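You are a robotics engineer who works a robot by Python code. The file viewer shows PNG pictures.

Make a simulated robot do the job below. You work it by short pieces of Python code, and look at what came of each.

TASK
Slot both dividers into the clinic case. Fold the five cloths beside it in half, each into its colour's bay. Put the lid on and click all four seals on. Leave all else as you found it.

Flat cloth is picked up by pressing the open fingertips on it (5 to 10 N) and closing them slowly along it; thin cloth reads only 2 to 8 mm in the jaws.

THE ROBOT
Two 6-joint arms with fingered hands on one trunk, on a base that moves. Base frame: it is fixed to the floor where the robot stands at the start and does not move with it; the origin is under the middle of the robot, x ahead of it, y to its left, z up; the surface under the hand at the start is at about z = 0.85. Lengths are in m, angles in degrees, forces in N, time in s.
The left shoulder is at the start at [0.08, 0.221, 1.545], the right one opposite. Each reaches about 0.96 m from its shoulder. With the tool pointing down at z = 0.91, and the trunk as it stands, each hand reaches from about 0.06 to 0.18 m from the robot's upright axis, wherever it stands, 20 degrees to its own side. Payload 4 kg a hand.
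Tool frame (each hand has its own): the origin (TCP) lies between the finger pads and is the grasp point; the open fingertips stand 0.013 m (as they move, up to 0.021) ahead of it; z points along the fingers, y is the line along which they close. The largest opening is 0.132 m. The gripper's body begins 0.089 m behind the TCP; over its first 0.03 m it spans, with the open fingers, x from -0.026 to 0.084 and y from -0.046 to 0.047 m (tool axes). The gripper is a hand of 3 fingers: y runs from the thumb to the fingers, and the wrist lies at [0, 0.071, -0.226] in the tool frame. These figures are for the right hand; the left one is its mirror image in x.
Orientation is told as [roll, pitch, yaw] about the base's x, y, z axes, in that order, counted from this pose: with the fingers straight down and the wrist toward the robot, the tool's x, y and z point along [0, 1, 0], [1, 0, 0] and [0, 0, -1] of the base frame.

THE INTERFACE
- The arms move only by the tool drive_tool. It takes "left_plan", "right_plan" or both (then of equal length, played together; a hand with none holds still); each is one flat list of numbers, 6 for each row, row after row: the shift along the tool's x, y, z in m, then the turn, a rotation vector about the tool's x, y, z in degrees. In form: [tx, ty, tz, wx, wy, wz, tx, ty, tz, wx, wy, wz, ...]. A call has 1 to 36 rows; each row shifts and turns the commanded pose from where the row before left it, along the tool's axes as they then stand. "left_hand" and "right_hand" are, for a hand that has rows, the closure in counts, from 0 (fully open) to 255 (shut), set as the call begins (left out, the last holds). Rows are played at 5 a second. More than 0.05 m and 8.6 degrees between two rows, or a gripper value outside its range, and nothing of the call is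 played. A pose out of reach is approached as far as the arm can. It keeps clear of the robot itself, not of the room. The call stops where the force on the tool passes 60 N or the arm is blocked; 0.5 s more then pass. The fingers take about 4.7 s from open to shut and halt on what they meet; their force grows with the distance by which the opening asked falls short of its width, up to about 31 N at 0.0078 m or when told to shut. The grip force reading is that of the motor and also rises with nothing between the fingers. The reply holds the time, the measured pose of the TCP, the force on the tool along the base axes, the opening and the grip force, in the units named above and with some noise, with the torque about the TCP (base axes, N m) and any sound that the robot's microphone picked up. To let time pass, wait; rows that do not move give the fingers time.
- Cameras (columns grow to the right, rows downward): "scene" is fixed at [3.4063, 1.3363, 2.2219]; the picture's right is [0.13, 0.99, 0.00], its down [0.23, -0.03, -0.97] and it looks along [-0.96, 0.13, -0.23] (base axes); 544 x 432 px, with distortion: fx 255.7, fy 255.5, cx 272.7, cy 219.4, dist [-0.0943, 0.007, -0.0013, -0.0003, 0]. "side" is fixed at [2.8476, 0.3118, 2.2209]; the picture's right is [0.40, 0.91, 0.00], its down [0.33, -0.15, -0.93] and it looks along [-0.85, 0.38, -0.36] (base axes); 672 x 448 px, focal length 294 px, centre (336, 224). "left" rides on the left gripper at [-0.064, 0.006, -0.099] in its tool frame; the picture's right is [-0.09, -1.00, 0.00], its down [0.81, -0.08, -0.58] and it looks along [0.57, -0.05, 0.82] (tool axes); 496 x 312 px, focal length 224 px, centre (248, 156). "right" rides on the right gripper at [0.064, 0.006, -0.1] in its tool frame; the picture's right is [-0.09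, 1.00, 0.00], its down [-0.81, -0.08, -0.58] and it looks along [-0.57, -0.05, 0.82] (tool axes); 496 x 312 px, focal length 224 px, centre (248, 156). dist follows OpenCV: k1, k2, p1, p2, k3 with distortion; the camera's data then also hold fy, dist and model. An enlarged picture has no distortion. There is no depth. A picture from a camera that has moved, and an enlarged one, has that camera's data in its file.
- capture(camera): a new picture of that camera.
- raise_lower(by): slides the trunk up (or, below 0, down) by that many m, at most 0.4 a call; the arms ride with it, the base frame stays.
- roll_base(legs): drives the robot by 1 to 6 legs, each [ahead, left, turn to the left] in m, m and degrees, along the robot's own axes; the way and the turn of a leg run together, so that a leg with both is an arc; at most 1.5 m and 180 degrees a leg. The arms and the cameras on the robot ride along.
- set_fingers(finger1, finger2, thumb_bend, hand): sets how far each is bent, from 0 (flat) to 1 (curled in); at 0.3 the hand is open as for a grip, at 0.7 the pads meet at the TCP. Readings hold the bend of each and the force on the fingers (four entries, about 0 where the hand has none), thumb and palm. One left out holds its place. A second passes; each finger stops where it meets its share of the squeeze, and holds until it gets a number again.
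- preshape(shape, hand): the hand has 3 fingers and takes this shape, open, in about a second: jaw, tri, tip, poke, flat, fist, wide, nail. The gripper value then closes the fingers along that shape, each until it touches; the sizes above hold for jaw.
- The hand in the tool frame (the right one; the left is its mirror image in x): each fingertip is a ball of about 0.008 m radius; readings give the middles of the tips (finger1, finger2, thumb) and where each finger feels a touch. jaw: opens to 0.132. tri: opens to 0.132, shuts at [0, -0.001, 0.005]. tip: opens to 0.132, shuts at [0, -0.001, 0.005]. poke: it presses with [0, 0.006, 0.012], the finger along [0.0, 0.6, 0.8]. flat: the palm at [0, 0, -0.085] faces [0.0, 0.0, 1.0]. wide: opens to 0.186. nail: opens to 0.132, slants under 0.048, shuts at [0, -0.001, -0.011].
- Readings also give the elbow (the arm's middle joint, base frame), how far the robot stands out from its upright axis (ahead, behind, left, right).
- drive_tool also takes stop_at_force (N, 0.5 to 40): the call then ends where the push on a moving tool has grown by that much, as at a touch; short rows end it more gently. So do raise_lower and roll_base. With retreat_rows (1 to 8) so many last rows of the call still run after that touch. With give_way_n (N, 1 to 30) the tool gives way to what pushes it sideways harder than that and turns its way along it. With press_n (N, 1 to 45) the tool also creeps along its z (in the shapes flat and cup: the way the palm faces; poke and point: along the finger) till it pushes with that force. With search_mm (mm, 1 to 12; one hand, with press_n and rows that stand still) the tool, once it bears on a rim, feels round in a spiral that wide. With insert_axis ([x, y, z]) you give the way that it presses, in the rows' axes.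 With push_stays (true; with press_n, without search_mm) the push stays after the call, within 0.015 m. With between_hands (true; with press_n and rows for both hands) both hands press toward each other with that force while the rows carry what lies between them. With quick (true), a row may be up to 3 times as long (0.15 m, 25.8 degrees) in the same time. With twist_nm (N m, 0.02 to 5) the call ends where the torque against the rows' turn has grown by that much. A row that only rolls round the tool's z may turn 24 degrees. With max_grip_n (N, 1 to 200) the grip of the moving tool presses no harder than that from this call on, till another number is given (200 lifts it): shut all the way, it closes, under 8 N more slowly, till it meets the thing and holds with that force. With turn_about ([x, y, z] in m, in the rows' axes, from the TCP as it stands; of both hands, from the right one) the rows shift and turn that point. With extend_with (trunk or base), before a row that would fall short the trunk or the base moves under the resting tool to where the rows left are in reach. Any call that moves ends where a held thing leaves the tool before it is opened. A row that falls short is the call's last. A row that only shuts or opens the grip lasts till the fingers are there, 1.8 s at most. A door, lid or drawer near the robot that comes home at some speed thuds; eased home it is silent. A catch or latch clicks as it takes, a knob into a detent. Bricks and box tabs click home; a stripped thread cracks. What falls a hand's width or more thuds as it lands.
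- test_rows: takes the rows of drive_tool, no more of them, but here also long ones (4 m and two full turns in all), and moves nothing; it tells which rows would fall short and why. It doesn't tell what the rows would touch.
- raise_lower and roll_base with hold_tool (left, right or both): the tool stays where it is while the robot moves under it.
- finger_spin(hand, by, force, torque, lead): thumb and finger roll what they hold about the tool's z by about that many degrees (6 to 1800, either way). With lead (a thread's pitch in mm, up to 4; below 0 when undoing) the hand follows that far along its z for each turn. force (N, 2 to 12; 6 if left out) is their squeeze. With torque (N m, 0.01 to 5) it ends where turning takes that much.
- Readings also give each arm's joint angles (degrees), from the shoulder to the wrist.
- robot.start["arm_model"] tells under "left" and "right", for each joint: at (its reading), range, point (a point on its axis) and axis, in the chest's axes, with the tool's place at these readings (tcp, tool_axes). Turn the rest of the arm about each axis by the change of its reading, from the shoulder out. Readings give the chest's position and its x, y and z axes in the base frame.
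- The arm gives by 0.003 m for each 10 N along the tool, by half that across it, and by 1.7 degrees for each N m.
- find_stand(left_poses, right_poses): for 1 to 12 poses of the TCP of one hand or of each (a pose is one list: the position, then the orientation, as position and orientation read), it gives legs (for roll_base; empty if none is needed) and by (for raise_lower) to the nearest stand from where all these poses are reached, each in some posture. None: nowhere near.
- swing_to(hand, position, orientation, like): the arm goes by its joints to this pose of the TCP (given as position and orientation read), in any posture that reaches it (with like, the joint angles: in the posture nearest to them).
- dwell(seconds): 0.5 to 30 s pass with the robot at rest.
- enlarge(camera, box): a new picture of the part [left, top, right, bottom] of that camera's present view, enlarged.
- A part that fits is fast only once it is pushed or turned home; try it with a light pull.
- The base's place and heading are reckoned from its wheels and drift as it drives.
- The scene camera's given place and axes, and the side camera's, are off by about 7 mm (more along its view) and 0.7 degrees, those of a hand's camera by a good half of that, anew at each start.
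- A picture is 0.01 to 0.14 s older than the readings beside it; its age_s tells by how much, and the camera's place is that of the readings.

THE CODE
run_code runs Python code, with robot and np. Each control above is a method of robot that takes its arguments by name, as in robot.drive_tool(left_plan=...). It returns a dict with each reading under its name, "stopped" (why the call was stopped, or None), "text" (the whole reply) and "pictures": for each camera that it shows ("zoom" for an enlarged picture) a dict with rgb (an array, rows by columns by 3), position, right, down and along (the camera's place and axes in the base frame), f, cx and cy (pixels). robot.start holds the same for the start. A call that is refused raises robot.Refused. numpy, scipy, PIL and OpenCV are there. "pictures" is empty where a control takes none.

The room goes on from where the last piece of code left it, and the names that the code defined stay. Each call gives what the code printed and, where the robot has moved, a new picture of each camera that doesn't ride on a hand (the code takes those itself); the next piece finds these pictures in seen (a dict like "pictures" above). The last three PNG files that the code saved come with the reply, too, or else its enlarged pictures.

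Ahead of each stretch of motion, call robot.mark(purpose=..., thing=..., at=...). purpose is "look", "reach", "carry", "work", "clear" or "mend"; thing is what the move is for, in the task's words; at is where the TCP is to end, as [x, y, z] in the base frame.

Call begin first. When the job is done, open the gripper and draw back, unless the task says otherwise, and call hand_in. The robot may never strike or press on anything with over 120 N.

Request:
begin()

```text
The code runs in /workdir/runs/start0.
t: 0.0
left_position: [0.7279, 0.2202, 1.0141]
left_orientation: [-0.1, -28.4, 0.0]
left_force: [0.0, 0.0, 0.0]
left_torque: [0.0, 0.0, 0.0]
left_width: 0.132
left_grasp_force: 0.1
left_shape: jaw
left_bend: [0.3, 0.3, 0.3]
left_finger forces: [0.0, 0.0, 0.0, 0.0, 0.1, 0.0]
left_fingertips: [[-0.0115, 0.0745, 0.0053], [0.0122, 0.0736, 0.0054], [0.0, -0.0752, 0.0033]]
left_joint angles: [0.0, 36.7, 0.0, 56.6, 0.0, -104.6, 0.0]
left_elbow: [0.334, 0.221, 1.267]
right_position: [0.6328, -0.2306, 0.9665]
right_orientation: [0.1, 0.2, 0.1]
right_force: [0.0, 0.0, 0.0]
right_torque: [0.0, 0.0, 0.0]
right_width: 0.132
right_grasp_force: 0.1
right_shape: jaw
right_bend: [0.3, 0.3, 0.3]
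right_finger forces: [0.0, 0.0, 0.0, 0.0, 0.0, 0.1]
right_fingertips: [[0.0123, 0.0741, 0.0057], [-0.0118, 0.0743, 0.0048], [-0.0009, -0.0749, 0.0036]]
right_joint angles: [0.9, 46.2, 0.0, 30.0, -0.6, -116.2, -1.1]
right_elbow: [0.377, -0.226, 1.313]
trunk travel left (down, up): [-0.798, 0.042]
robot x, y, heading: [-0.0009, 0.0025, -0.2]
stands out: [0.81, 0.29, 0.29, 0.29]
chest position: [0.0058, -0.0, 1.5452]
chest axes: [[1.0, 0.0, -0.0038], [0.0, 1.0, 0.0], [0.0038, 0.0, 1.0]]
at 0 s; pictures: scene, side
```

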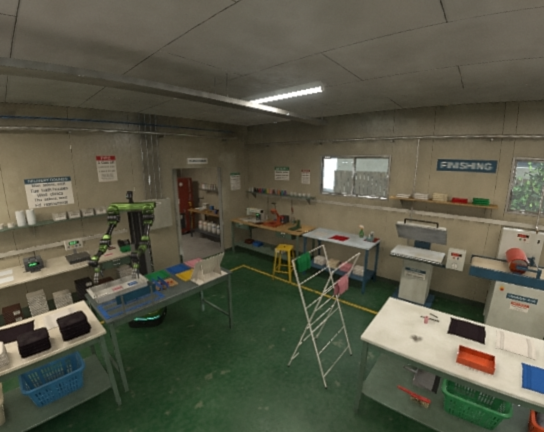

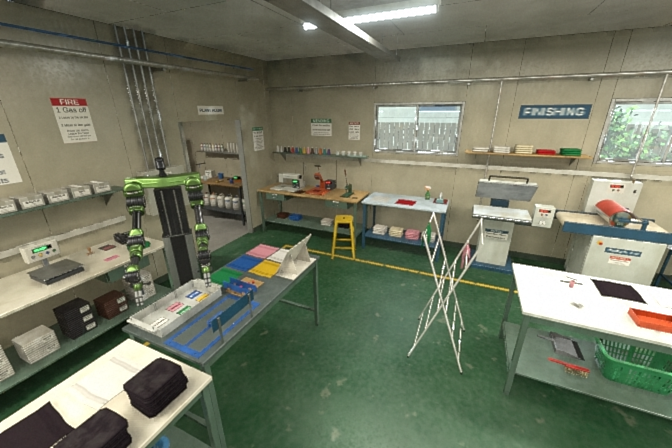

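```python
from PIL import Image
def save(p,name,scale=1):
    im=Image.fromarray(p['rgb'])
    if scale!=1: im=im.resize((int(im.width*scale),int(im.height*scale)),Image.LANCZOS)
    im.save(name)
r=robot.enlarge(camera='side',box=[110,225,330,372])
print({k:v for k,v in r['pictures']['zoom'].items() if k!='rgb'}, r['pictures']['zoom']['rgb'].shape)
save(r['pictures']['zoom'],'a.png')
l=robot.capture(camera='left')['pictures']['left']; rr=robot.capture(camera='right')['pictures']['right']
save(l,'l.png',2); save(rr,'r.png',2)
print({k:v for k,v in l.items() if k!='rgb'})
print({k:v for k,v in rr.items() if k!='rgb'})
print(robot.start.keys()); print(robot.start['arm_model'])
```

```text
{'position': array([2.8476, 0.3118, 2.2209]), 'right': array([0.4047, 0.9144, 0.    ]), 'down': array([ 0.3282, -0.1452, -0.9334]), 'along': array([-0.8535,  0.3777, -0.3589]), 'f': 897.6, 'cx': 689.5, 'cy': -3.0, 'age_s': 0.083} (448, 672, 3)
{'position': array([0.6858, 0.1561, 1.1046]), 'right': array([-0.8757, -0.092 , -0.474 ]), 'down': array([-0.3402,  0.8144,  0.4701]), 'along': array([ 0.3428,  0.5729, -0.7445]), 'f': 223.8, 'cx': 248.0, 'cy': 156.0, 'age_s': 0.077}
{'position': array([ 0.6392, -0.1669,  1.0667]), 'right': array([ 0.9959, -0.091 , -0.0046]), 'down': array([-0.072 , -0.8164,  0.5731]), 'along': array([-0.0558, -0.5704, -0.8195]), 'f': 223.8, 'cx': 248.0, 'cy': 156.0, 'age_s': 0.084}
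dict_keys(['stopped', 'text', 't', 'left_position', 'left_orientation', 'left_force', 'left_torque', 'left_width', 'left_grasp_force', 'left_shape', 'left_bend', 'left_finger forces', 'left_fingertips', 'left_joint angles', 'left_elbow', 'right_position', 'right_orientation', 'right_force', 'right_torque', 'right_width', 'right_grasp_force', 'right_shape', 'right_bend', 'right_finger forces', 'right_fingertips', 'right_joint angles', 'right_elbow', 'trunk travel left (down, up)', 'robot x, y, heading', 'stands out', 'chest position', 'chest axes', 'pictures', 'arm_model'])
{'left': {'at': [-0.04, 36.66, 0.0, 56.62, 0.05, -104.63, -0.01], 'range': [[-107.0, 107.0], [-66.0, 124.0], [0.0, 0.0], [2.0, 147.0], [-164.0, 164.0], [-115.0, 115.0], [-172.0, 172.0]], 'point': [[0.0738, 0.2209, 0.104], [0.0742, 0.2209, 0.0004], [0.1417, 0.2208, -0.0896], [0.3296, 0.2207, -0.2768], [0.4411, 0.2206, -0.308], [0.6733, 0.2205, -0.2938], [0.6597, 0.2204, -0.3625]], 'axis': [[-0.0038, 0.0, 1.0], [-0.0006, -1.0, 0.0], [0.0, 0.0, 0.0], [-0.0006, -1.0, 0.0], [-0.9981, 0.0006, -0.0609], [-0.0007, -1.0, 0.0008], [0.1932, 0.0007, 0.9812]], 'slides': [False, False, False, False, False, False, False], 'tcp': [0.7202, 0.2203, -0.5256], 'tool_axes': [[0.0009, 1.0, -0.0009], [0.8758, -0.0003, 0.4827], [0.4827, -0.0012, -0.8758]]}, 'right': {'at': [0.92, 46.21, 0.0, 29.96, -0.65, -116.17, -1.09], 'range': [[-107.0, 107.0], [-66.0, 124.0], [0.0, 0.0], [2.0, 147.0], [-164.0, 164.0], [-115.0, 115.0], [-172.0, 172.0]], 'point': [[0.0738, -0.2208, 0.104], [0.0742, -0.2208, 0.0004], [0.1557, -0.2221, -0.0771], [0.372, -0.2256, -0.2306], [0.4694, -0.2271, -0.2932], [0.6954, -0.2308, -0.348], [0.6506, -0.2308, -0.4017]], 'axis': [[0.0038, 0.0, -1.0], [-0.0161, -0.9999, 0.0], [0.0, 0.0, 0.0], [-0.0161, -0.9999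, 0.0], [0.9718, -0.0156, -0.2354], [-0.0134, -0.9999, 0.0109], [-0.64, 0.0002, -0.7684]], 'slides': [False, False, False, False, False, False, False], 'tcp': [0.6255, -0.2306, -0.5738], 'tool_axes': [[-0.0012, 1.0, 0.0012], [1.0, 0.0011, 0.0037], [0.0037, 0.0012, -1.0]]}}
at 0 s; pictures: a.png, l.png, r.png
```

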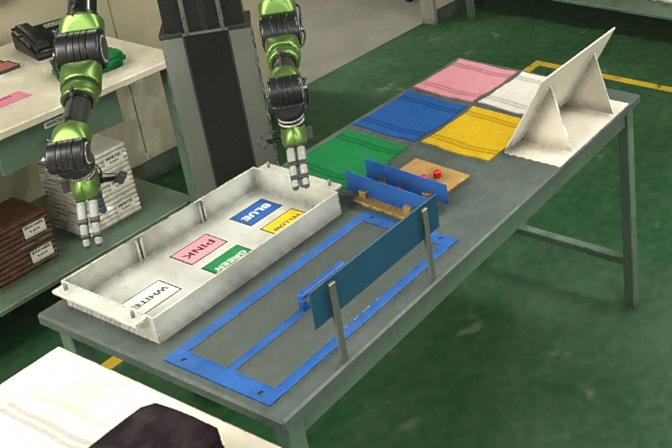

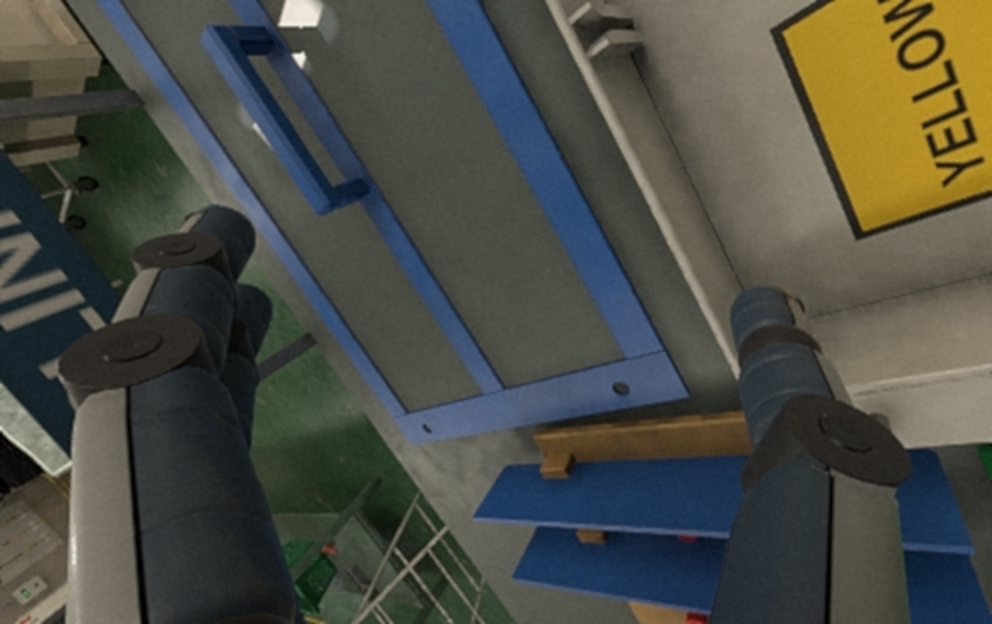

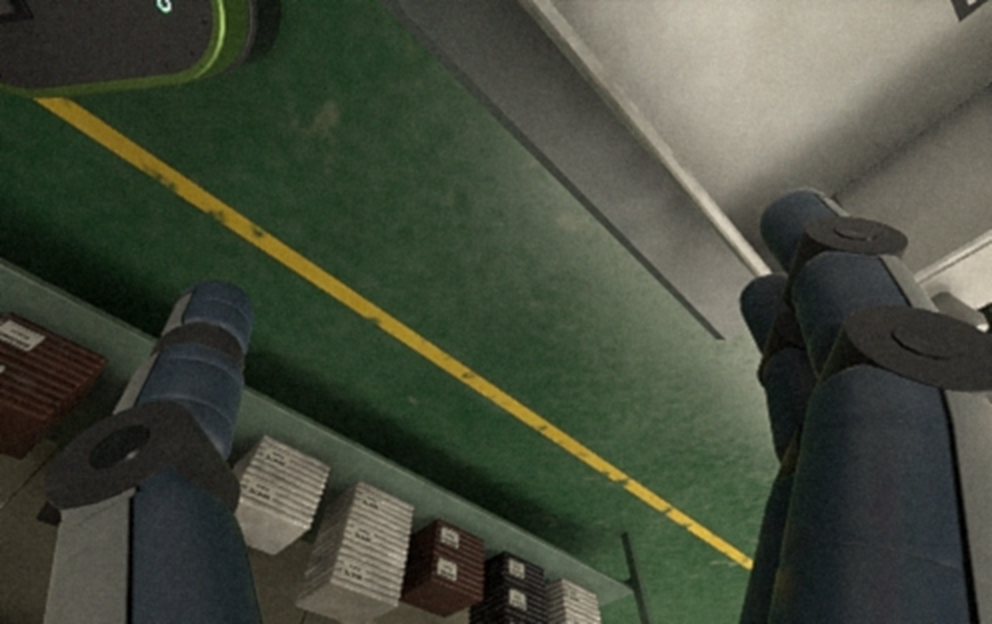

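```python
Z={}
for n,(c,b) in {'a':('side',[120,272,232,347]),'b':('side',[205,232,317,307]),'c':('side',[160,285,272,360])}.items():
    r=robot.enlarge(camera=c,box=b); Z[n]=r['pictures']['zoom']; save(Z[n],n+'.png',2)
    print({k:v for k,v in Z[n].items() if k!='rgb'})
```

```text
{'position': array([2.8476, 0.3118, 2.2209]), 'right': array([0.4047, 0.9144, 0.    ]), 'down': array([ 0.3282, -0.1452, -0.9334]), 'along': array([-0.8535,  0.3777, -0.3589]), 'f': 1759.3, 'cx': 1291.7, 'cy': -286.7, 'age_s': 0.083}
{'position': array([2.8476, 0.3118, 2.2209]), 'right': array([0.4047, 0.9144, 0.    ]), 'down': array([ 0.3282, -0.1452, -0.9334]), 'along': array([-0.8535,  0.3777, -0.3589]), 'f': 1759.3, 'cx': 784.0, 'cy': -47.8, 'age_s': 0.083}
{'position': array([2.8476, 0.3118, 2.2209]), 'right': array([0.4047, 0.9144, 0.    ]), 'down': array([ 0.3282, -0.1452, -0.9334]), 'along': array([-0.8535,  0.3777, -0.3589]), 'f': 1759.3, 'cx': 1052.8, 'cy': -364.4, 'age_s': 0.083}
at 0 s; pictures: a.png, b.png, c.png
```

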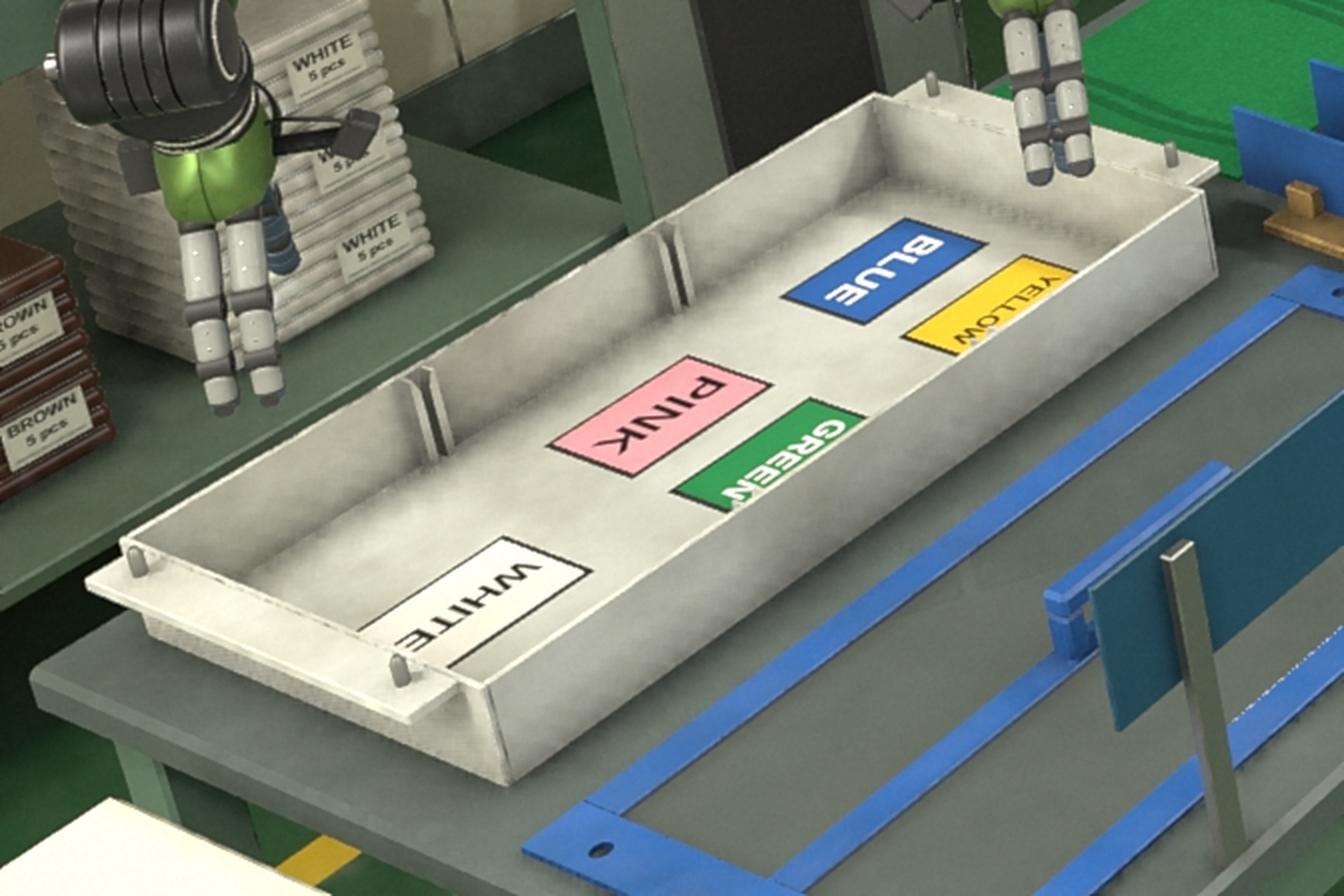

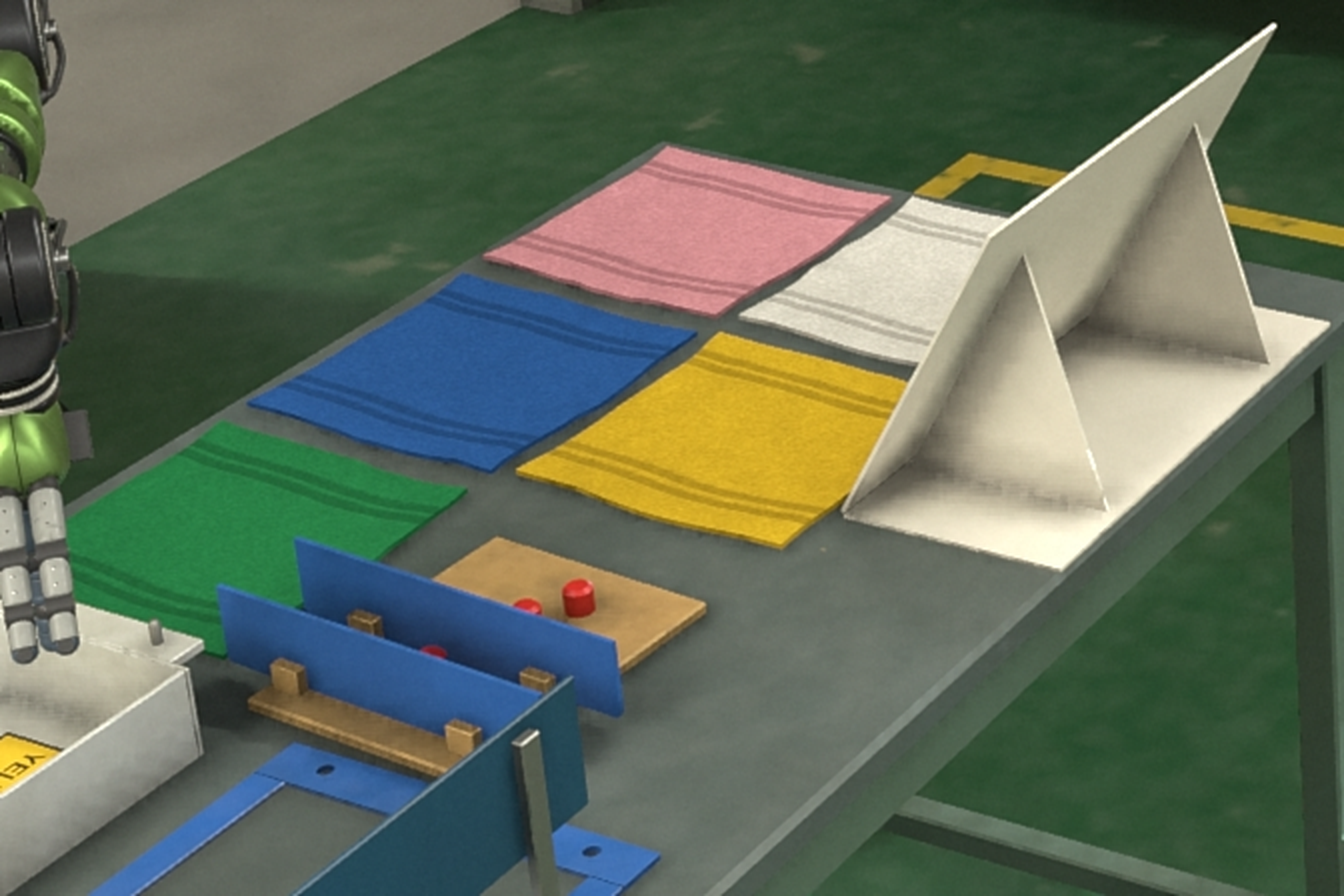

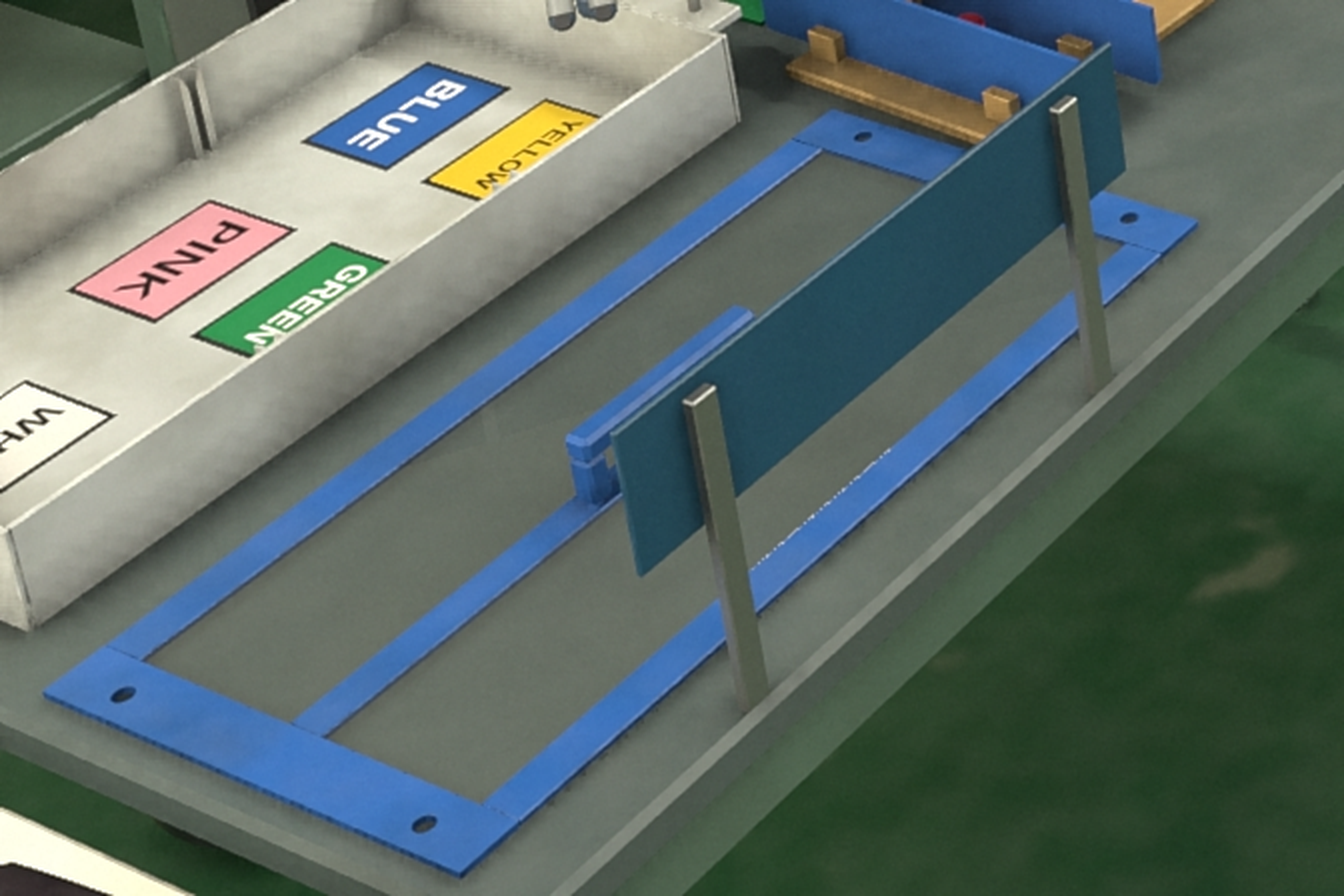

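```python
for n,(c,b) in {'d':('scene',[75,250,165,322]),'e':('scene',[145,240,235,312]),}.items():
    r=robot.enlarge(camera=c,box=b); Z[n]=r['pictures']['zoom']; save(Z[n],n+'.png',2)
    print({k:v for k,v in Z[n].items() if k!='rgb'},Z[n]['rgb'].shape)
```

```text
{'position': array([3.4063, 1.3363, 2.2219]), 'right': array([0.1323, 0.9912, 0.    ]), 'down': array([ 0.2306, -0.0308, -0.9726]), 'along': array([-0.964 ,  0.1287, -0.2326]), 'f': 1324.2, 'cx': 1112.1, 'cy': -153.1, 'age_s': 0.077} (435, 544, 3)
{'position': array([3.4063, 1.3363, 2.2219]), 'right': array([0.1323, 0.9912, 0.    ]), 'down': array([ 0.2306, -0.0308, -0.9726]), 'along': array([-0.964 ,  0.1287, -0.2326]), 'f': 1464.6, 'cx': 760.3, 'cy': -118.1, 'age_s': 0.077} (435, 544, 3)
at 0 s; pictures: d.png, e.png
```

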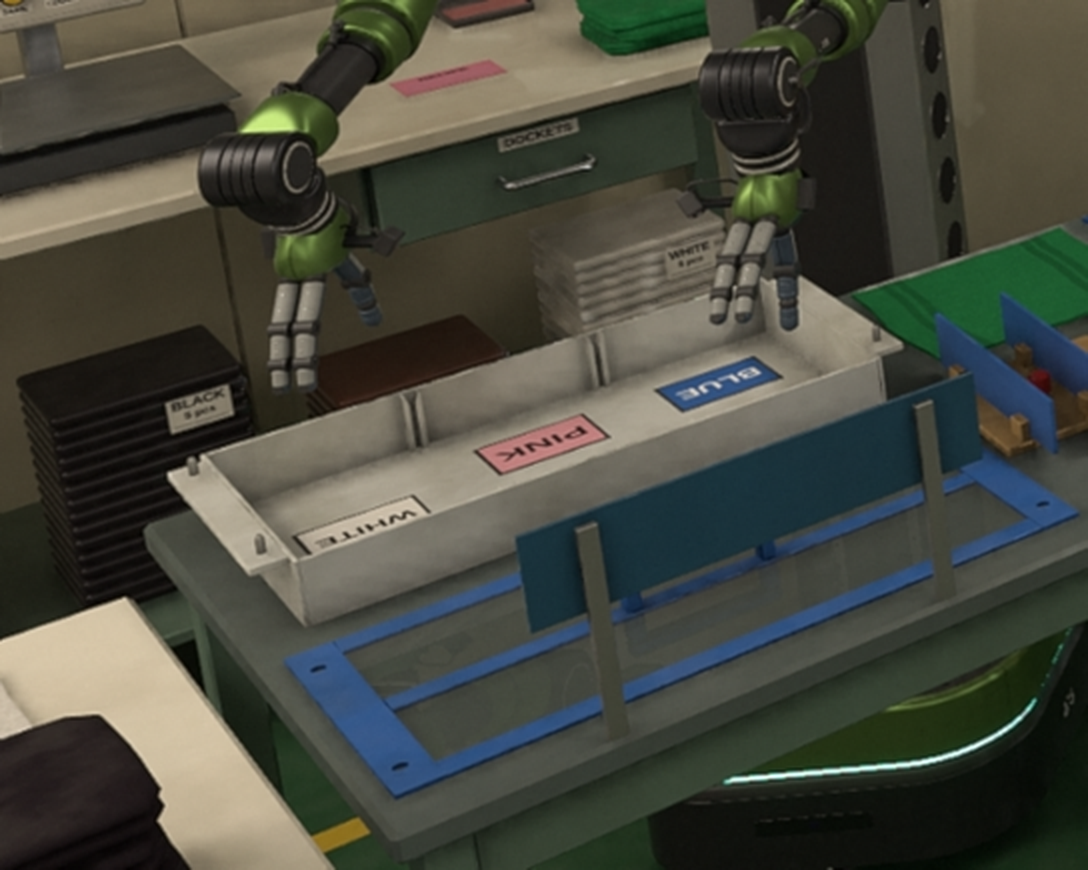

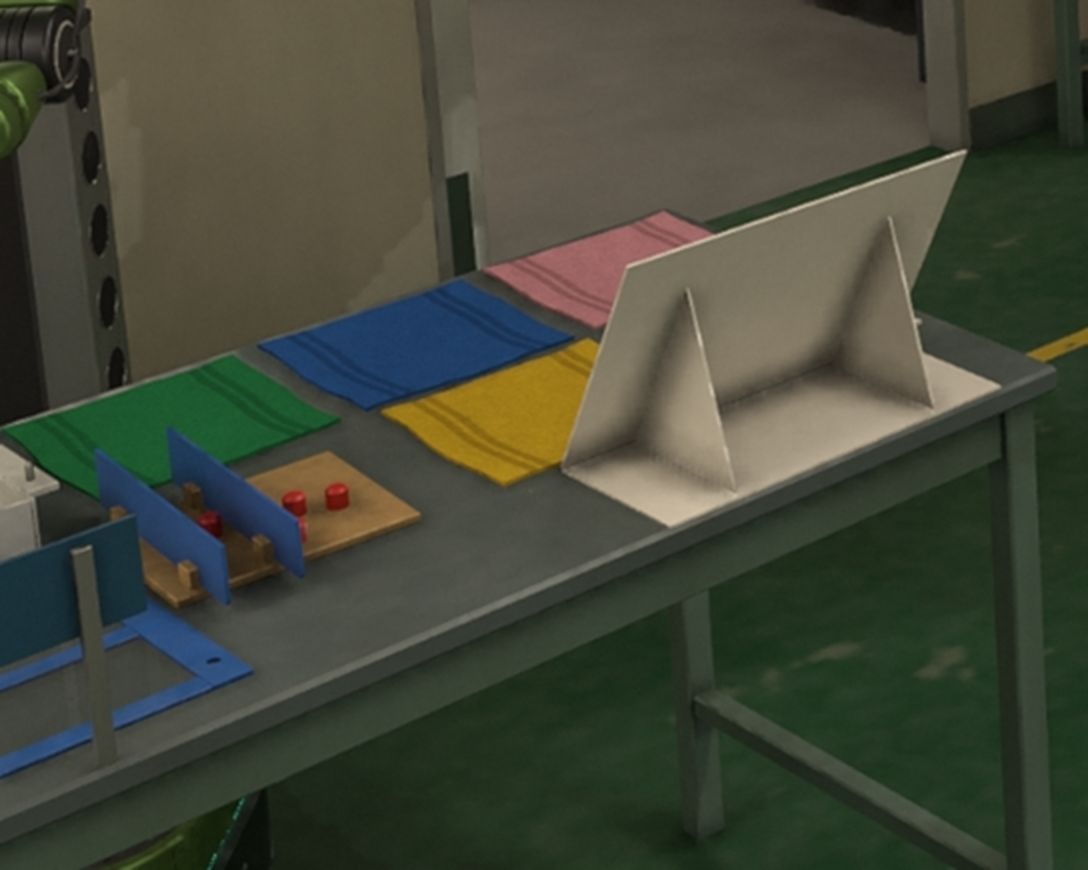

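```python
np.set_printoptions(precision=4,suppress=True,linewidth=150)
def ray(p,u,v,s=1):
    # u,v in the picture scaled by s
    u=(u+0.5)/s-0.5; v=(v+0.5)/s-0.5
    d=np.array(p['right'])*(u-p['cx'])/p['f']+np.array(p['down'])*(v-p['cy'])/p['f']+np.array(p['along'])
    return np.array(p['position']),d/np.linalg.norm(d)
def onz(p,u,v,z,s=1):
    o,d=ray(p,u,v,s); return o+d*(z-o[2])/d[2]
def tri(*rays):
    A=np.zeros((3,3));b=np.zeros(3)
    for o,d in rays:
        M=np.eye(3)-np.outer(d,d);A+=M;b+=M@o
    x=np.linalg.solve(A,b)
    return x,[round(float(np.linalg.norm(np.cross(x-o,d))),4) for o,d in rays]
def proj(p,X,s=1):
    X=np.asarray(X)-np.array(p['position']); z=X@np.array(p['along'])
    return np.array([(p['cx']+p['f']*(X@np.array(p['right']))/z+0.5)*s-0.5,(p['cy']+p['f']*(X@np.array(p['down']))/z+0.5)*s-0.5]).T
T={'pin RN':(('a',137,548),('d',192,458)),'pin RF':(('a',399,657),('d',260,537)),'pin LF':(('a',1171,144),('d',876,329)),
'case RF bottom':(('a',510,785),('d',307,626)),'case RF top':(('a',486,685),('d',297,560)),'lidhole RN':(('a',600,850),('d',319,667)),
'lidhole RF':(('c',424,824),('d',401,765)),'lidhole LF':(('c',1129,218),('d',1042,504)),'table RN':(('a',32,674),('d',146,529)),
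'pink c':(('b',667,146),('e',664,212)),'blue c':(('b',249,404),('e',260,346)),'green c':(('b',467,490),('e',339,420)),'yellow c':(('b',781,547),('e',502,483)),'div1 N':(('b',219,586),('e',96,450)),'div2 N':(('b',296,539),('e',168,428)),'div2 F':(('b',614,641),('e',298,518)),'seal':(('b',578,585),('e',337,489)),
'card top':(('b',988,237),('e',627,266))}
for k,v in T.items():
    print(k,*tri(*[ray(Z[a],u,w,2) for a,u,w in v]), onz(Z[v[0][0]],v[0][1],v[0][2],0.85,2))
print('left cam')
for k,(u,v) in {'hole LN':(620,388),'hole LF':(427,429),'cornerLN':(689,398),'cornerLF':(413,443)}.items(): print(k,onz(l,u,v,0.854,2))
print(onz(Z['c'],863,137,0.854,2),onz(Z['c'],1129,218,0.854,2))
print('table corner rcam',onz(rr,722,338,0.85,2),onz(rr,400,20,0.85,2))
```

```text
pin RN [ 0.8642 -0.2826  0.9364] [0.0187, 0.0187] [ 0.6951 -0.3242  0.85  ]
pin RF [ 1.0156 -0.1419  0.9314] [0.0187, 0.0187] [ 0.8666 -0.1701  0.85  ]
pin LF [0.6533 0.2631 0.9295] [0.0196, 0.0196] [0.4778 0.2642 0.85  ]
case RF bottom [ 1.0368 -0.1037  0.8503] [0.0183, 0.0183] [ 1.0072 -0.1024  0.85  ]
case RF top [ 1.0369 -0.1022  0.9169] [0.0179, 0.0179] [ 0.9128 -0.1225  0.85  ]
lidhole RN [ 1.1098 -0.0558  0.8512] [0.0176, 0.0176] [ 1.0809 -0.0542  0.85  ]
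lidhole RF [1.2666 0.0885 0.849 ] [0.0172, 0.0172] [1.2428 0.0921 0.85  ]
lidhole LF [0.9065 0.4955 0.8509] [0.0179, 0.0179] [0.875  0.5022 0.85  ]
table RN [ 0.8266 -0.3584  0.8457] [0.0199, 0.0199] [ 0.7988 -0.3579  0.85  ]
pink c [-0.1294  0.7345  0.8511] [0.0213, 0.0213] [-0.1827  0.7445  0.85  ]
blue c [0.2125 0.3469 0.8487] [0.0198, 0.0198] [0.1725 0.3514 0.85  ]
green c [0.4251 0.4844 0.8532] [0.0198, 0.0198] [0.3794 0.4913 0.85  ]
yellow c [0.5947 0.6826 0.8519] [0.0181, 0.0181] [0.5573 0.6914 0.85  ]
div1 N [0.5997 0.3049 0.9164] [0.0189, 0.0189] [0.4462 0.309  0.85  ]
div2 N [0.5553 0.3586 0.915 ] [0.0192, 0.0192] [0.401 0.366 0.85 ]
div2 F [0.7731 0.5389 0.9161] [0.0173, 0.0173] [0.6345 0.5574 0.85  ]
seal [0.6284 0.5348 0.8745] [0.0197, 0.0197] [0.5497 0.5462 0.85  ]
card top [0.6687 0.8325 1.1072] [0.0168, 0.0168] [0.1202 0.9655 0.85  ]
left cam
hole LN [0.6996 0.3717 0.854 ]
hole LF [0.8641 0.5212 0.854 ]
cornerLN [0.657  0.3572 0.854 ]
cornerLF [0.8823 0.5557 0.854 ]
[0.7204 0.3558 0.854 ] [0.8808 0.5017 0.854 ]
table corner rcam [ 0.7605 -0.3489  0.85  ] [ 0.5986 -0.17    0.85  ]
at 0 s; pictures: none, as the robot has not moved
```

```python
from scipy.spatial.transform import Rotation as Rot
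from scipy.optimize import least_squares
R0=np.array([[0,1,0],[1,0,0],[0,0,-1.]]).T
def Rof(rpy): return Rot.from_euler('xyz',rpy,degrees=True).as_matrix()@R0
def rpy_of(R): return Rot.from_matrix(R@R0.T).as_euler('xyz',degrees=True)
S=robot.start
for h in ['left','right']:
    R=Rof(S[h+'_orientation']); P=np.array(S[h+'_position'])
    tips=[P+R@np.array(t) for t in S[h+'_fingertips']]
    print(h,R,np.array(tips))
    print(proj(Z['a'],np.array(tips),2),proj(Z['d'],np.array(tips),2),proj(l if h=='left' else rr,np.array(tips),2))
def crop(p,box,name,s=4,grid=None):
    im=Image.fromarray(p['rgb']).crop(box); im=im.resize((im.width*s,im.height*s),Image.BICUBIC); im.save(name)
for n,(c,b) in {'f':('side',[124,292,160,316]),'g':('side',[190,272,226,296]),}.items():
    r=robot.enlarge(camera=c,box=b); Z[n]=r['pictures']['zoom']; save(Z[n],n+'.png',1)
    print({k:v for k,v in Z[n].items() if k!='rgb'},Z[n]['rgb'].shape)
```

```text
left [[ 0.0008  0.8796  0.4756]
 [ 1.      0.     -0.0017]
 [-0.0015  0.4756 -0.8796]] [[0.7959 0.2087 1.0449]
 [0.7952 0.2324 1.0443]
 [0.6633 0.2202 0.9754]]
[[1059.5656  151.3687]
 [1101.5949  142.8774]
 [1088.2596  136.3922]] [[759.8006 272.5784]
 [785.3355 271.3724]
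 [830.3438 277.1826]] [[205.6887 222.0117]
 [232.8228 300.3465]
 [764.7287 309.3654]]
right [[-0.0017  1.     -0.0035]
 [ 1.      0.0017  0.0017]
 [ 0.0017 -0.0035 -1.    ]] [[ 0.7069 -0.2182  0.9606]
 [ 0.7071 -0.2423  0.9614]
 [ 0.5579 -0.2316  0.9632]]
[[297.8006 359.0977]
 [249.8771 368.1555]
 [307.5548 228.8631]] [[360.0079 335.0456]
 [334.0878 335.8532]
 [422.0072 269.097 ]] [[785.2331 217.5638]
 [763.9271 299.303 ]
 [232.0982 310.2199]]
{'position': array([2.8476, 0.3118, 2.2209]), 'right': array([0.4047, 0.9144, 0.    ]), 'down': array([ 0.3282, -0.1452, -0.9334]), 'along': array([-0.8535,  0.3777, -0.3589]), 'f': 4712.3, 'cx': 3440.0, 'cy': -1056.0, 'age_s': 0.083} (448, 672, 3)
{'position': array([2.8476, 0.3118, 2.2209]), 'right': array([0.4047, 0.9144, 0.    ]), 'down': array([ 0.3282, -0.1452, -0.9334]), 'along': array([-0.8535,  0.3777, -0.3589]), 'f': 4712.3, 'cx': 2384.0, 'cy': -736.0, 'age_s': 0.083} (448, 672, 3)
at 0 s; pictures: f.png, g.png
```

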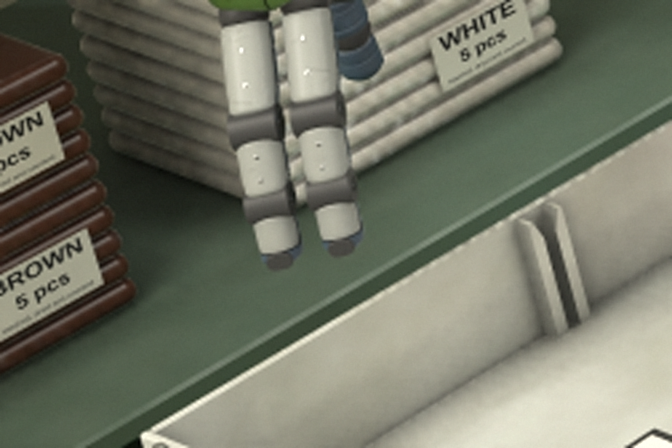

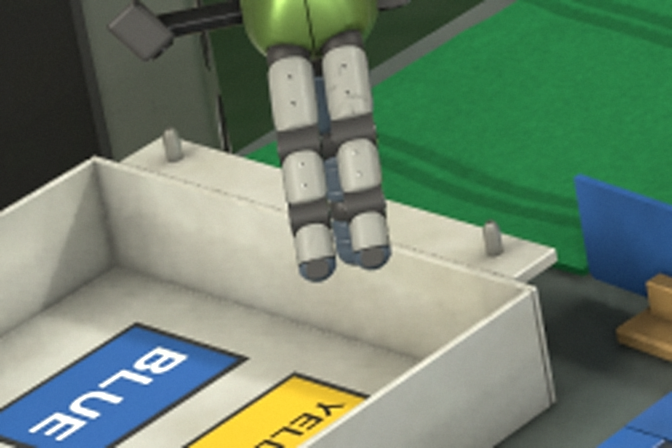

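```python
Z['l0']=l; Z['r0']=rr
camof={'a':'side','b':'side','c':'side','d':'scene','e':'scene','f':'side','g':'side','l0':'left','r0':'right'}
def corr(p,x):
    # x: 3 shift (cam axes), 3 rot (cam axes, rad)
    B=np.array([p['right'],p['down'],p['along']]).T
    U,_,Vt=np.linalg.svd(B); B=U@Vt
    B2=B@Rot.from_rotvec(x[3:]).as_matrix()
    q=dict(p); q['position']=np.array(p['position'])+B@x[:3]; q['right'],q['down'],q['along']=B2.T
    return q
tipsW={h:[np.array(S[h+'_position'])+Rof(S[h+'_orientation'])@np.array(t) for t in S[h+'_fingertips']] for h in ['left','right']}
known=[('a',270,392,tipsW['right'][0]),('a',223,402,tipsW['right'][1]),('a',285,260,tipsW['right'][2]),('a',1039,171,tipsW['left'][0]),('a',1080,163,tipsW['left'][1]),
('d',305,381,tipsW['right'][0]),('d',280,382,tipsW['right'][1]),('d',372,315,tipsW['right'][2]),('d',718,314,tipsW['left'][0]),('d',743,313,tipsW['left'][1]),('d',788,320,tipsW['left'][2])]
LM={k:list(v) for k,v in T.items()}
LM['lidhole LF'].append(('l0',427,429)); LM['lidhole LN']=[('l0',620,388),('c',863,137)]
LM['lid cLN']=[('l0',689,398),('c',833,110)]; LM['lid cLF']=[('l0',413,443),('c',1198,222),('d',1078,513)]
LM['lid cRN']=[('c',44,693),('d',284,662)]; LM['lid cRF']=[('c',462,874),('d',396,795)]
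LM['yel lab']=[('l0',858,239),('a',1025,255)]
LM['div1 F']=[('l0',474,518),('e',224,543)]; LM['div1 N'].append(('l0',972,551)); LM['div2 F'].append(('l0',514,577))
LM['pink lab']=[('a',689,355),('d',585,414)]
del LM['table RN']
flat={'lidhole RN':.003,'lidhole RF':.003,'lidhole LF':.003,'lidhole LN':.003,'lid cLN':.003,'lid cLF':.003,'lid cRN':.003,'lid cRF':.003,'pink c':.003,'blue c':.003,'green c':.003,'yellow c':.003,'case RF bottom':0,'yel lab':.004,'pink lab':.004}
names=list(LM); cams=['side','scene','left','right']
X0=np.array([tri(*[ray(Z[a],u,w,2) for a,u,w in LM[k]])[0] for k in names])
def res(x):
    C={c:x[6*i:6*i+6] for i,c in enumerate(cams)}; zt=x[24]; X=x[25:].reshape(-1,3); out=[]
    P={k:corr(Z[k],C[camof[k]]) for k in camof}
    for c in cams:
        s=1 if c in('side','scene') else .55
        out+=list(C[c][:3]/(np.array([.005,.005,.01])*s))+list(C[c][3:]/(np.radians(.6)*s))
    out.append((zt-.85)/.005)
    for a,u,v,W in known: out+=list((proj(P[a],W,2)-[u,v])/2.5)
    for k,Xi in zip(names,X):
        for a,u,v in LM[k]: out+=list((proj(P[a],Xi,2)-[u,v])/1.5)
        if k in flat: out.append((Xi[2]-zt-flat[k])/.0015)
    return np.array(out)
sol=least_squares(res,np.r_[np.zeros(24),.85,X0.ravel()],loss='soft_l1')
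CAL={c:sol.x[6*i:6*i+6] for i,c in enumerate(cams)}
for c in cams: print(c,CAL[c][:3],np.degrees(CAL[c][3:]))
print(sol.x[24],np.abs(sol.fun).max(),np.sqrt((sol.fun**2).mean()))
W=dict(zip(names,sol.x[25:].reshape(-1,3)))
d=W['lidhole LF']-W['lidhole RF']; print(np.degrees(np.arctan2(d[1],d[0]))-90)
d=W['pin LF']-W['pin RF']; print(np.degrees(np.arctan2(d[1],d[0]))-90)
for k in names: print(k,W[k])
```

```text
side [ 0.0001 -0.0008  0.0031] [0.0534 0.3479 0.5059]
scene [-0.0017  0.004   0.0021] [0.6585 0.7376 0.3998]
left [ 0.0002 -0.0054 -0.0073] [ 0.0746  0.0073 -0.0665]
right [ 0. -0.  0.] [-0.  0.  0.]
0.8484170725032057 36.66858062929335 3.183689031710598
41.11647473872577
41.453660587865585
pin RN [ 0.8031 -0.276   0.936 ]
pin RF [ 0.9636 -0.1326  0.9327]
pin LF [0.5981 0.2812 0.9306]
case RF bottom [ 0.9843 -0.0946  0.849 ]
case RF top [ 0.9861 -0.0926  0.9175]
lidhole RN [ 1.0623 -0.0458  0.8515]
lidhole RF [1.2274 0.1    0.8512]
lidhole LF [0.8653 0.5148 0.8524]
pink c [-0.1997  0.7678  0.8513]
blue c [0.15   0.3703 0.8507]
green c [0.3653 0.5078 0.8518]
yellow c [0.5462 0.7072 0.8516]
div1 N [0.5359 0.3235 0.9132]
div2 N [0.499  0.379  0.9155]
div2 F [0.7272 0.5599 0.9164]
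seal [0.5787 0.5571 0.8756]
card top [0.6259 0.8592 1.1097]
lidhole LN [0.699  0.3689 0.851 ]
lid cLN [0.6556 0.3541 0.85  ]
lid cLF [0.8859 0.5542 0.851 ]
lid cRN [ 1.044  -0.0838  0.8512]
lid cRF [1.271  0.117  0.8513]
yel lab [0.6269 0.2156 0.8797]
div1 F [0.7712 0.5051 0.9179]
pink lab [ 0.5939 -0.0223  0.8518]
at 0 s; pictures: none, as the robot has not moved
```

```python
del LM['yel lab']; LM['div1 N']=LM['div1 N'][:2]
names=list(LM)
X0=np.array([tri(*[ray(Z[a],u,w,2) for a,u,w in LM[k]])[0] for k in names])
sol=least_squares(res,np.r_[np.zeros(24),.85,X0.ravel()],loss='soft_l1')
CAL={c:sol.x[6*i:6*i+6] for i,c in enumerate(cams)}
for c in cams: print(c,CAL[c][:3],np.degrees(CAL[c][3:]))
print(sol.x[24],np.abs(sol.fun).max(),np.sqrt((sol.fun**2).mean()))
W=dict(zip(names,sol.x[25:].reshape(-1,3)))
TH=41.3
RT=Rot.from_euler('z',TH,degrees=True).as_matrix()
def toT(X): return np.asarray(X)@RT
def toB(X): return np.asarray(X)@RT.T
for k in names: print(k,toT(W[k]))
P={k:corr(Z[k],CAL[camof[k]]) for k in camof}
def T_(k,u,v,z=.852): return toT(onz(P[k],u,v,z,2))
print('green',T_('b',222,423),T_('b',467,490),T_('e',3,428),T_('e',232,356),T_('b',222,656))
print('blue',T_('b',249,404),T_('b',464,275),T_('b',696,333),T_('b',490,470))
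print('pink',T_('b',485,257),T_('b',667,146),T_('b',892,197),T_('b',718,315))
print('yellow',T_('b',518,471),T_('b',722,333),T_('b',781,547))
print('white',T_('b',741,317),T_('b',914,197))
print('card',T_('b',843,516),T_('b',1060,570),T_('b',1330,323))
print('board',T_('b',497,538,.86),T_('b',706,604,.86),T_('b',249,702,.86))
print('case top',[T_('a',u,v,.917) for u,v in [(120,541),(486,685),(1201,190),(876,94),(420,372),(667,226)]])
print('table',T_('a',32,674,.85),T_('e',1055,370,.85),T_('d',398,842,.85),T_('b',660,142,.85))
print('sign',T_('c',750,710,.85),T_('c',1100,395,.85),toT(tri(ray(P['c'],612,434,2),ray(P['d'],517,537,2))[0]),toT(tri(ray(P['c'],1110,44,2),ray(P['d'],974,373,2))[0]))
print('handle',T_('c',590,503,.853))
print('hands',toT(S['left_position']),toT(S['right_position']))
```

```text
side [ 0.0002 -0.0014  0.0032] [0.0366 0.3475 0.5109]
scene [-0.0014  0.004   0.0032] [0.652  0.7236 0.4056]
left [ 0.0002 -0.0028 -0.004 ] [0.2265 0.0439 0.0336]
right [-0. -0. -0.] [ 0. -0. -0.]
0.8481861275833461 1.7969036609962132 0.4802628031332607
pin RN [ 0.421  -0.7373  0.936 ]
pin RF [ 0.6362 -0.7356  0.9326]
pin LF [ 0.6351 -0.1837  0.9307]
case RF bottom [ 0.6766 -0.7206  0.8488]
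case RF top [ 0.6795 -0.7203  0.9175]
lidhole RN [ 0.7675 -0.7354  0.8513]
lidhole RF [ 0.9877 -0.7348  0.851 ]
lidhole LF [ 0.9895 -0.1841  0.8521]
pink c [0.357  0.7082 0.8511]
blue c [0.3571 0.1791 0.8506]
green c [0.6096 0.1403 0.8516]
yellow c [0.8771 0.1706 0.8514]
div1 N [ 0.6225 -0.1156  0.9168]
div2 N [ 0.6253 -0.0449  0.9156]
div2 F [ 0.916  -0.0596  0.9163]
seal [0.8027 0.0362 0.8757]
card top [1.0376 0.2319 1.1097]
lidhole LN [ 0.7691 -0.1842  0.8513]
lid cLN [ 0.7271 -0.1668  0.8508]
lid cLF [ 1.0309 -0.1681  0.8507]
lid cRN [ 0.7286 -0.7519  0.851 ]
lid cRF [ 1.0318 -0.7508  0.8511]
div1 F [ 0.9125 -0.1296  0.9177]
pink lab [ 0.4312 -0.4086  0.8516]
green [0.3621 0.1443 0.852 ] [0.6096 0.1408 0.852 ] [ 0.3547 -0.0995  0.852 ] [0.3636 0.1449 0.852 ] [ 0.606  -0.1082  0.852 ]
blue [0.3593 0.1764 0.852 ] [0.3634 0.4239 0.852 ] [0.6116 0.4178 0.852 ] [0.6055 0.1716 0.852 ]
pink [0.3569 0.4583 0.852 ] [0.3581 0.7068 0.852 ] [0.6117 0.6995 0.852 ] [0.6086 0.4513 0.852 ]
yellow [0.6263 0.1791 0.852 ] [0.6314 0.4265 0.852 ] [0.8783 0.1694 0.852 ]
white [0.6285 0.4561 0.852 ] [0.6298 0.7074 0.852 ]
card [0.8944 0.2245 0.852 ] [1.084  0.2252 0.852 ] [1.0842 0.6441 0.852 ]
board [0.687  0.0846 0.86  ] [0.8841 0.0736 0.86  ] [ 0.6746 -0.1529  0.86  ]
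case top [array([ 0.3773, -0.7238,  0.917 ]), array([ 0.6789, -0.72  ,  0.917 ]), array([ 0.6767, -0.2016,  0.917 ]), array([ 0.3794, -0.2024,  0.917 ]), array([ 0.386 , -0.5469,  0.917 ]), array([ 0.3873, -0.375 ,  0.917 ])]
table [ 0.3475 -0.7717  0.85  ] [1.0969 0.7132 0.85  ] [ 1.1008 -0.7688  0.85  ] [0.3437 0.7148 0.85  ]
sign [ 1.0807 -0.6071  0.85  ] [ 1.0837 -0.3285  0.85  ] [ 1.0667 -0.6463  1.0534] [ 1.0679 -0.2666  1.0526]
handle [ 0.8816 -0.5246  0.853 ]
hands [ 0.6922 -0.315   1.0141] [ 0.3232 -0.5909  0.9665]
at 0 s; pictures: none, as the robot has not moved
```

```python
AM=S['arm_model']
def rotm(ax,th):
    x,y,z=ax; c=np.cos(th); s=np.sin(th); C=1-c
    return np.array([[c+x*x*C,x*y*C-z*s,x*z*C+y*s],[y*x*C+z*s,c+y*y*C,y*z*C-x*s],[z*x*C-y*s,z*y*C+x*s,c+z*z*C]])
JI=[0,1,3,4,5,6]
MOD={}
for h in AM:
    m=AM[h]; ax=np.array(m['axis']); 
    MOD[h]=dict(at=np.array(m['at'])[JI],rng=np.array(m['range'])[JI],pt=np.array(m['point'])[JI],ax=ax[JI]/np.linalg.norm(ax[JI],axis=1)[:,None],tcp=np.array(m['tcp']),R=Rot.from_matrix(np.array(m['tool_axes']).T).as_matrix())
def fk(h,q,full=False):
    m=MOD[h]; R=np.eye(3); t=np.zeros(3); pts=[]; axs=[]
    for i in range(6):
        pts.append(R@m['pt'][i]+t); axs.append(R@m['ax'][i])
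        Ri=rotm(m['ax'][i],np.radians(q[i]-m['at'][i])); ti=m['pt'][i]-Ri@m['pt'][i]
        t=R@ti+t; R=R@Ri
    p=R@m['tcp']+t; Rt=R@m['R']
    return (p,Rt,np.array(pts),np.array(axs)) if full else (p,Rt)
def ik(h,p,R,q0,lim=True,it=60):
    q=np.array(q0,float); m=MOD[h]
    for k in range(it):
        pp,RR,pts,axs=fk(h,q,True)
        e=np.r_[p-pp,0.3*Rot.from_matrix(R@RR.T).as_rotvec()]
        if np.linalg.norm(e)<2e-4: break
        J=np.r_[np.cross(axs,pp-pts).T,0.3*axs.T]
        dq=np.degrees(J.T@np.linalg.solve(J@J.T+1e-4*np.eye(6),e)); dq*=min(1,20/np.abs(dq).max())
        q=q+dq
        if lim: q=np.clip(q,m['rng'][:,0],m['rng'][:,1])
    return q,np.linalg.norm(e)
def margin(h,q): r=MOD[h]['rng']; return np.min(np.minimum(q-r[:,0],r[:,1]-q))
def Rrel(yaw,pitch=0,roll=0): return Rof([roll,pitch,yaw])
# right arm, robot-frame targets
for H in [1.585,1.545,1.45,1.35]:
  print('chest',H)
  for yaw in [90,-90,0]:
    for y in [0.1,-0.1,-0.22,-0.4,-0.55]:
        s=''
        for x in [0.3,0.4,0.5,0.6,0.7,0.8,0.88]:
            q=MOD['right']['at'].copy()
            for f in np.linspace(0.2,1,5):
                p=MOD['right']['tcp']*(1-f)+f*np.array([x,y,0.87-H])
                q,e=ik('right',p,Rrel(yaw*f),q,lim=False)
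            s+=('%5d'%margin('right',q) if e<1e-3 else '    x')
        print(yaw,y,s)
```

```text
chest 1.585
90 0.1     7   18    x    x    x    x    x
90 -0.1    11   17   24    x    x    x    x
90 -0.22    25   27   31    x    x    x    x
90 -0.4    49   46   46    x    x    x    x
90 -0.55    48   60   38    x    x    x    x
-90 0.1    49   60   40    x    x    x    x
-90 -0.1    44   40   41   14    x    x    x
-90 -0.22    25   27   31   10    x    x    x
-90 -0.4     7   14   24    x    x    x    x
-90 -0.55     7   19    x    x    x    x    x
0 0.1    13   18    x    x    x    x    x
0 -0.1     0    1   11    x    x    x    x
0 -0.22    -1    0    7    x    x    x    x
0 -0.4     3    4   16    x    x    x    x
0 -0.55    14   19    x    x    x    x    x
chest 1.545
90 0.1     0    8    x    x    x    x    x
90 -0.1     5   11   17   20    x    x    x
90 -0.22    20   21   25   33    x    x    x
90 -0.4    45   41   40   37    x    x    x
90 -0.55    44   54   52    x    x    x    x
-90 0.1    44   54   54    x    x    x    x
-90 -0.1    39   35   35   41    x    x    x
-90 -0.22    20   21   25   33    x    x    x
-90 -0.4     1    7   16    x    x    x    x
-90 -0.55     0    9    x    x    x    x    x
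0 0.1     6    8    x    x    x    x    x
0 -0.1    -5   -5    0    x    x    x    x
0 -0.22    -8   -8   -1    x    x    x    x
0 -0.4    -2   -2    4    x    x    x    x
0 -0.55     7    9    x    x    x    x    x
chest 1.45
90 0.1   -15   -7    2    x    x    x    x
90 -0.1    -7   -1    4   13    x    x    x
90 -0.22     7    9   12   18    x    x    x
90 -0.4    28   28   27   31    x    x    x
90 -0.55    35   41   40   46    x    x    x
-90 0.1    36   40   40   45    x    x    x
-90 -0.1    26   22   22   27    8    x    x
-90 -0.22     8    9   12   18    x    x    x
-90 -0.4   -12   -5    2   13    x    x    x
-90 -0.55   -15   -7    3    x    x    x    x
0 0.1    -7   -8   -1    x    x    x    x
0 -0.1   -20  -21  -17   -3    x    x    x
0 -0.22   -24  -24  -19   -7    x    x    x
0 -0.4   -17  -18  -14    3    x    x    x
0 -0.55    -6   -7    0    x    x    x    x
chest 1.35
90 0.1   -29  -21  -11    3    x    x    x
90 -0.1   -20  -14   -7    0   15    x    x
90 -0.22    -5   -3    0    6   17    x    x
90 -0.4    14   15   15   19   28    x    x
90 -0.55    27   27   27   31    x    x    x
-90 0.1    26   26   26   31   15    x    x
-90 -0.1    11    9   10   14   23    x    x
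-90 -0.22    -4   -2    0    6   17    x    x
-90 -0.4   -25  -18  -10    0    6    x    x
-90 -0.55   -29  -21  -11    4    x    x    x
0 0.1   -20  -21  -17    x    x    x    x
0 -0.1   -36  -36  -32  -22    x    x    x
0 -0.22   -41  -40  -35  -25    x    x    x
0 -0.4   -31  -33  -29  -18    x    x    x
0 -0.55   -19  -20  -16    x    x    x    x
at 0 s; pictures: none, as the robot has not moved
```

```python
for n,(c,b) in {'h':('side',[90,150,330,400]),'i':('scene',[60,185,250,400]),'j':('scene',[105,280,195,352])}.items():
    r=robot.enlarge(camera=c,box=b); Z[n]=r['pictures']['zoom']; save(Z[n],n+'.png',2); P[n]=corr(Z[n],CAL[c])
    print(Z[n]['rgb'].shape)
```

```text
(448, 672, 3)
(435, 544, 3)
(435, 544, 3)
at 0 s; pictures: h.png, i.png, j.png
```

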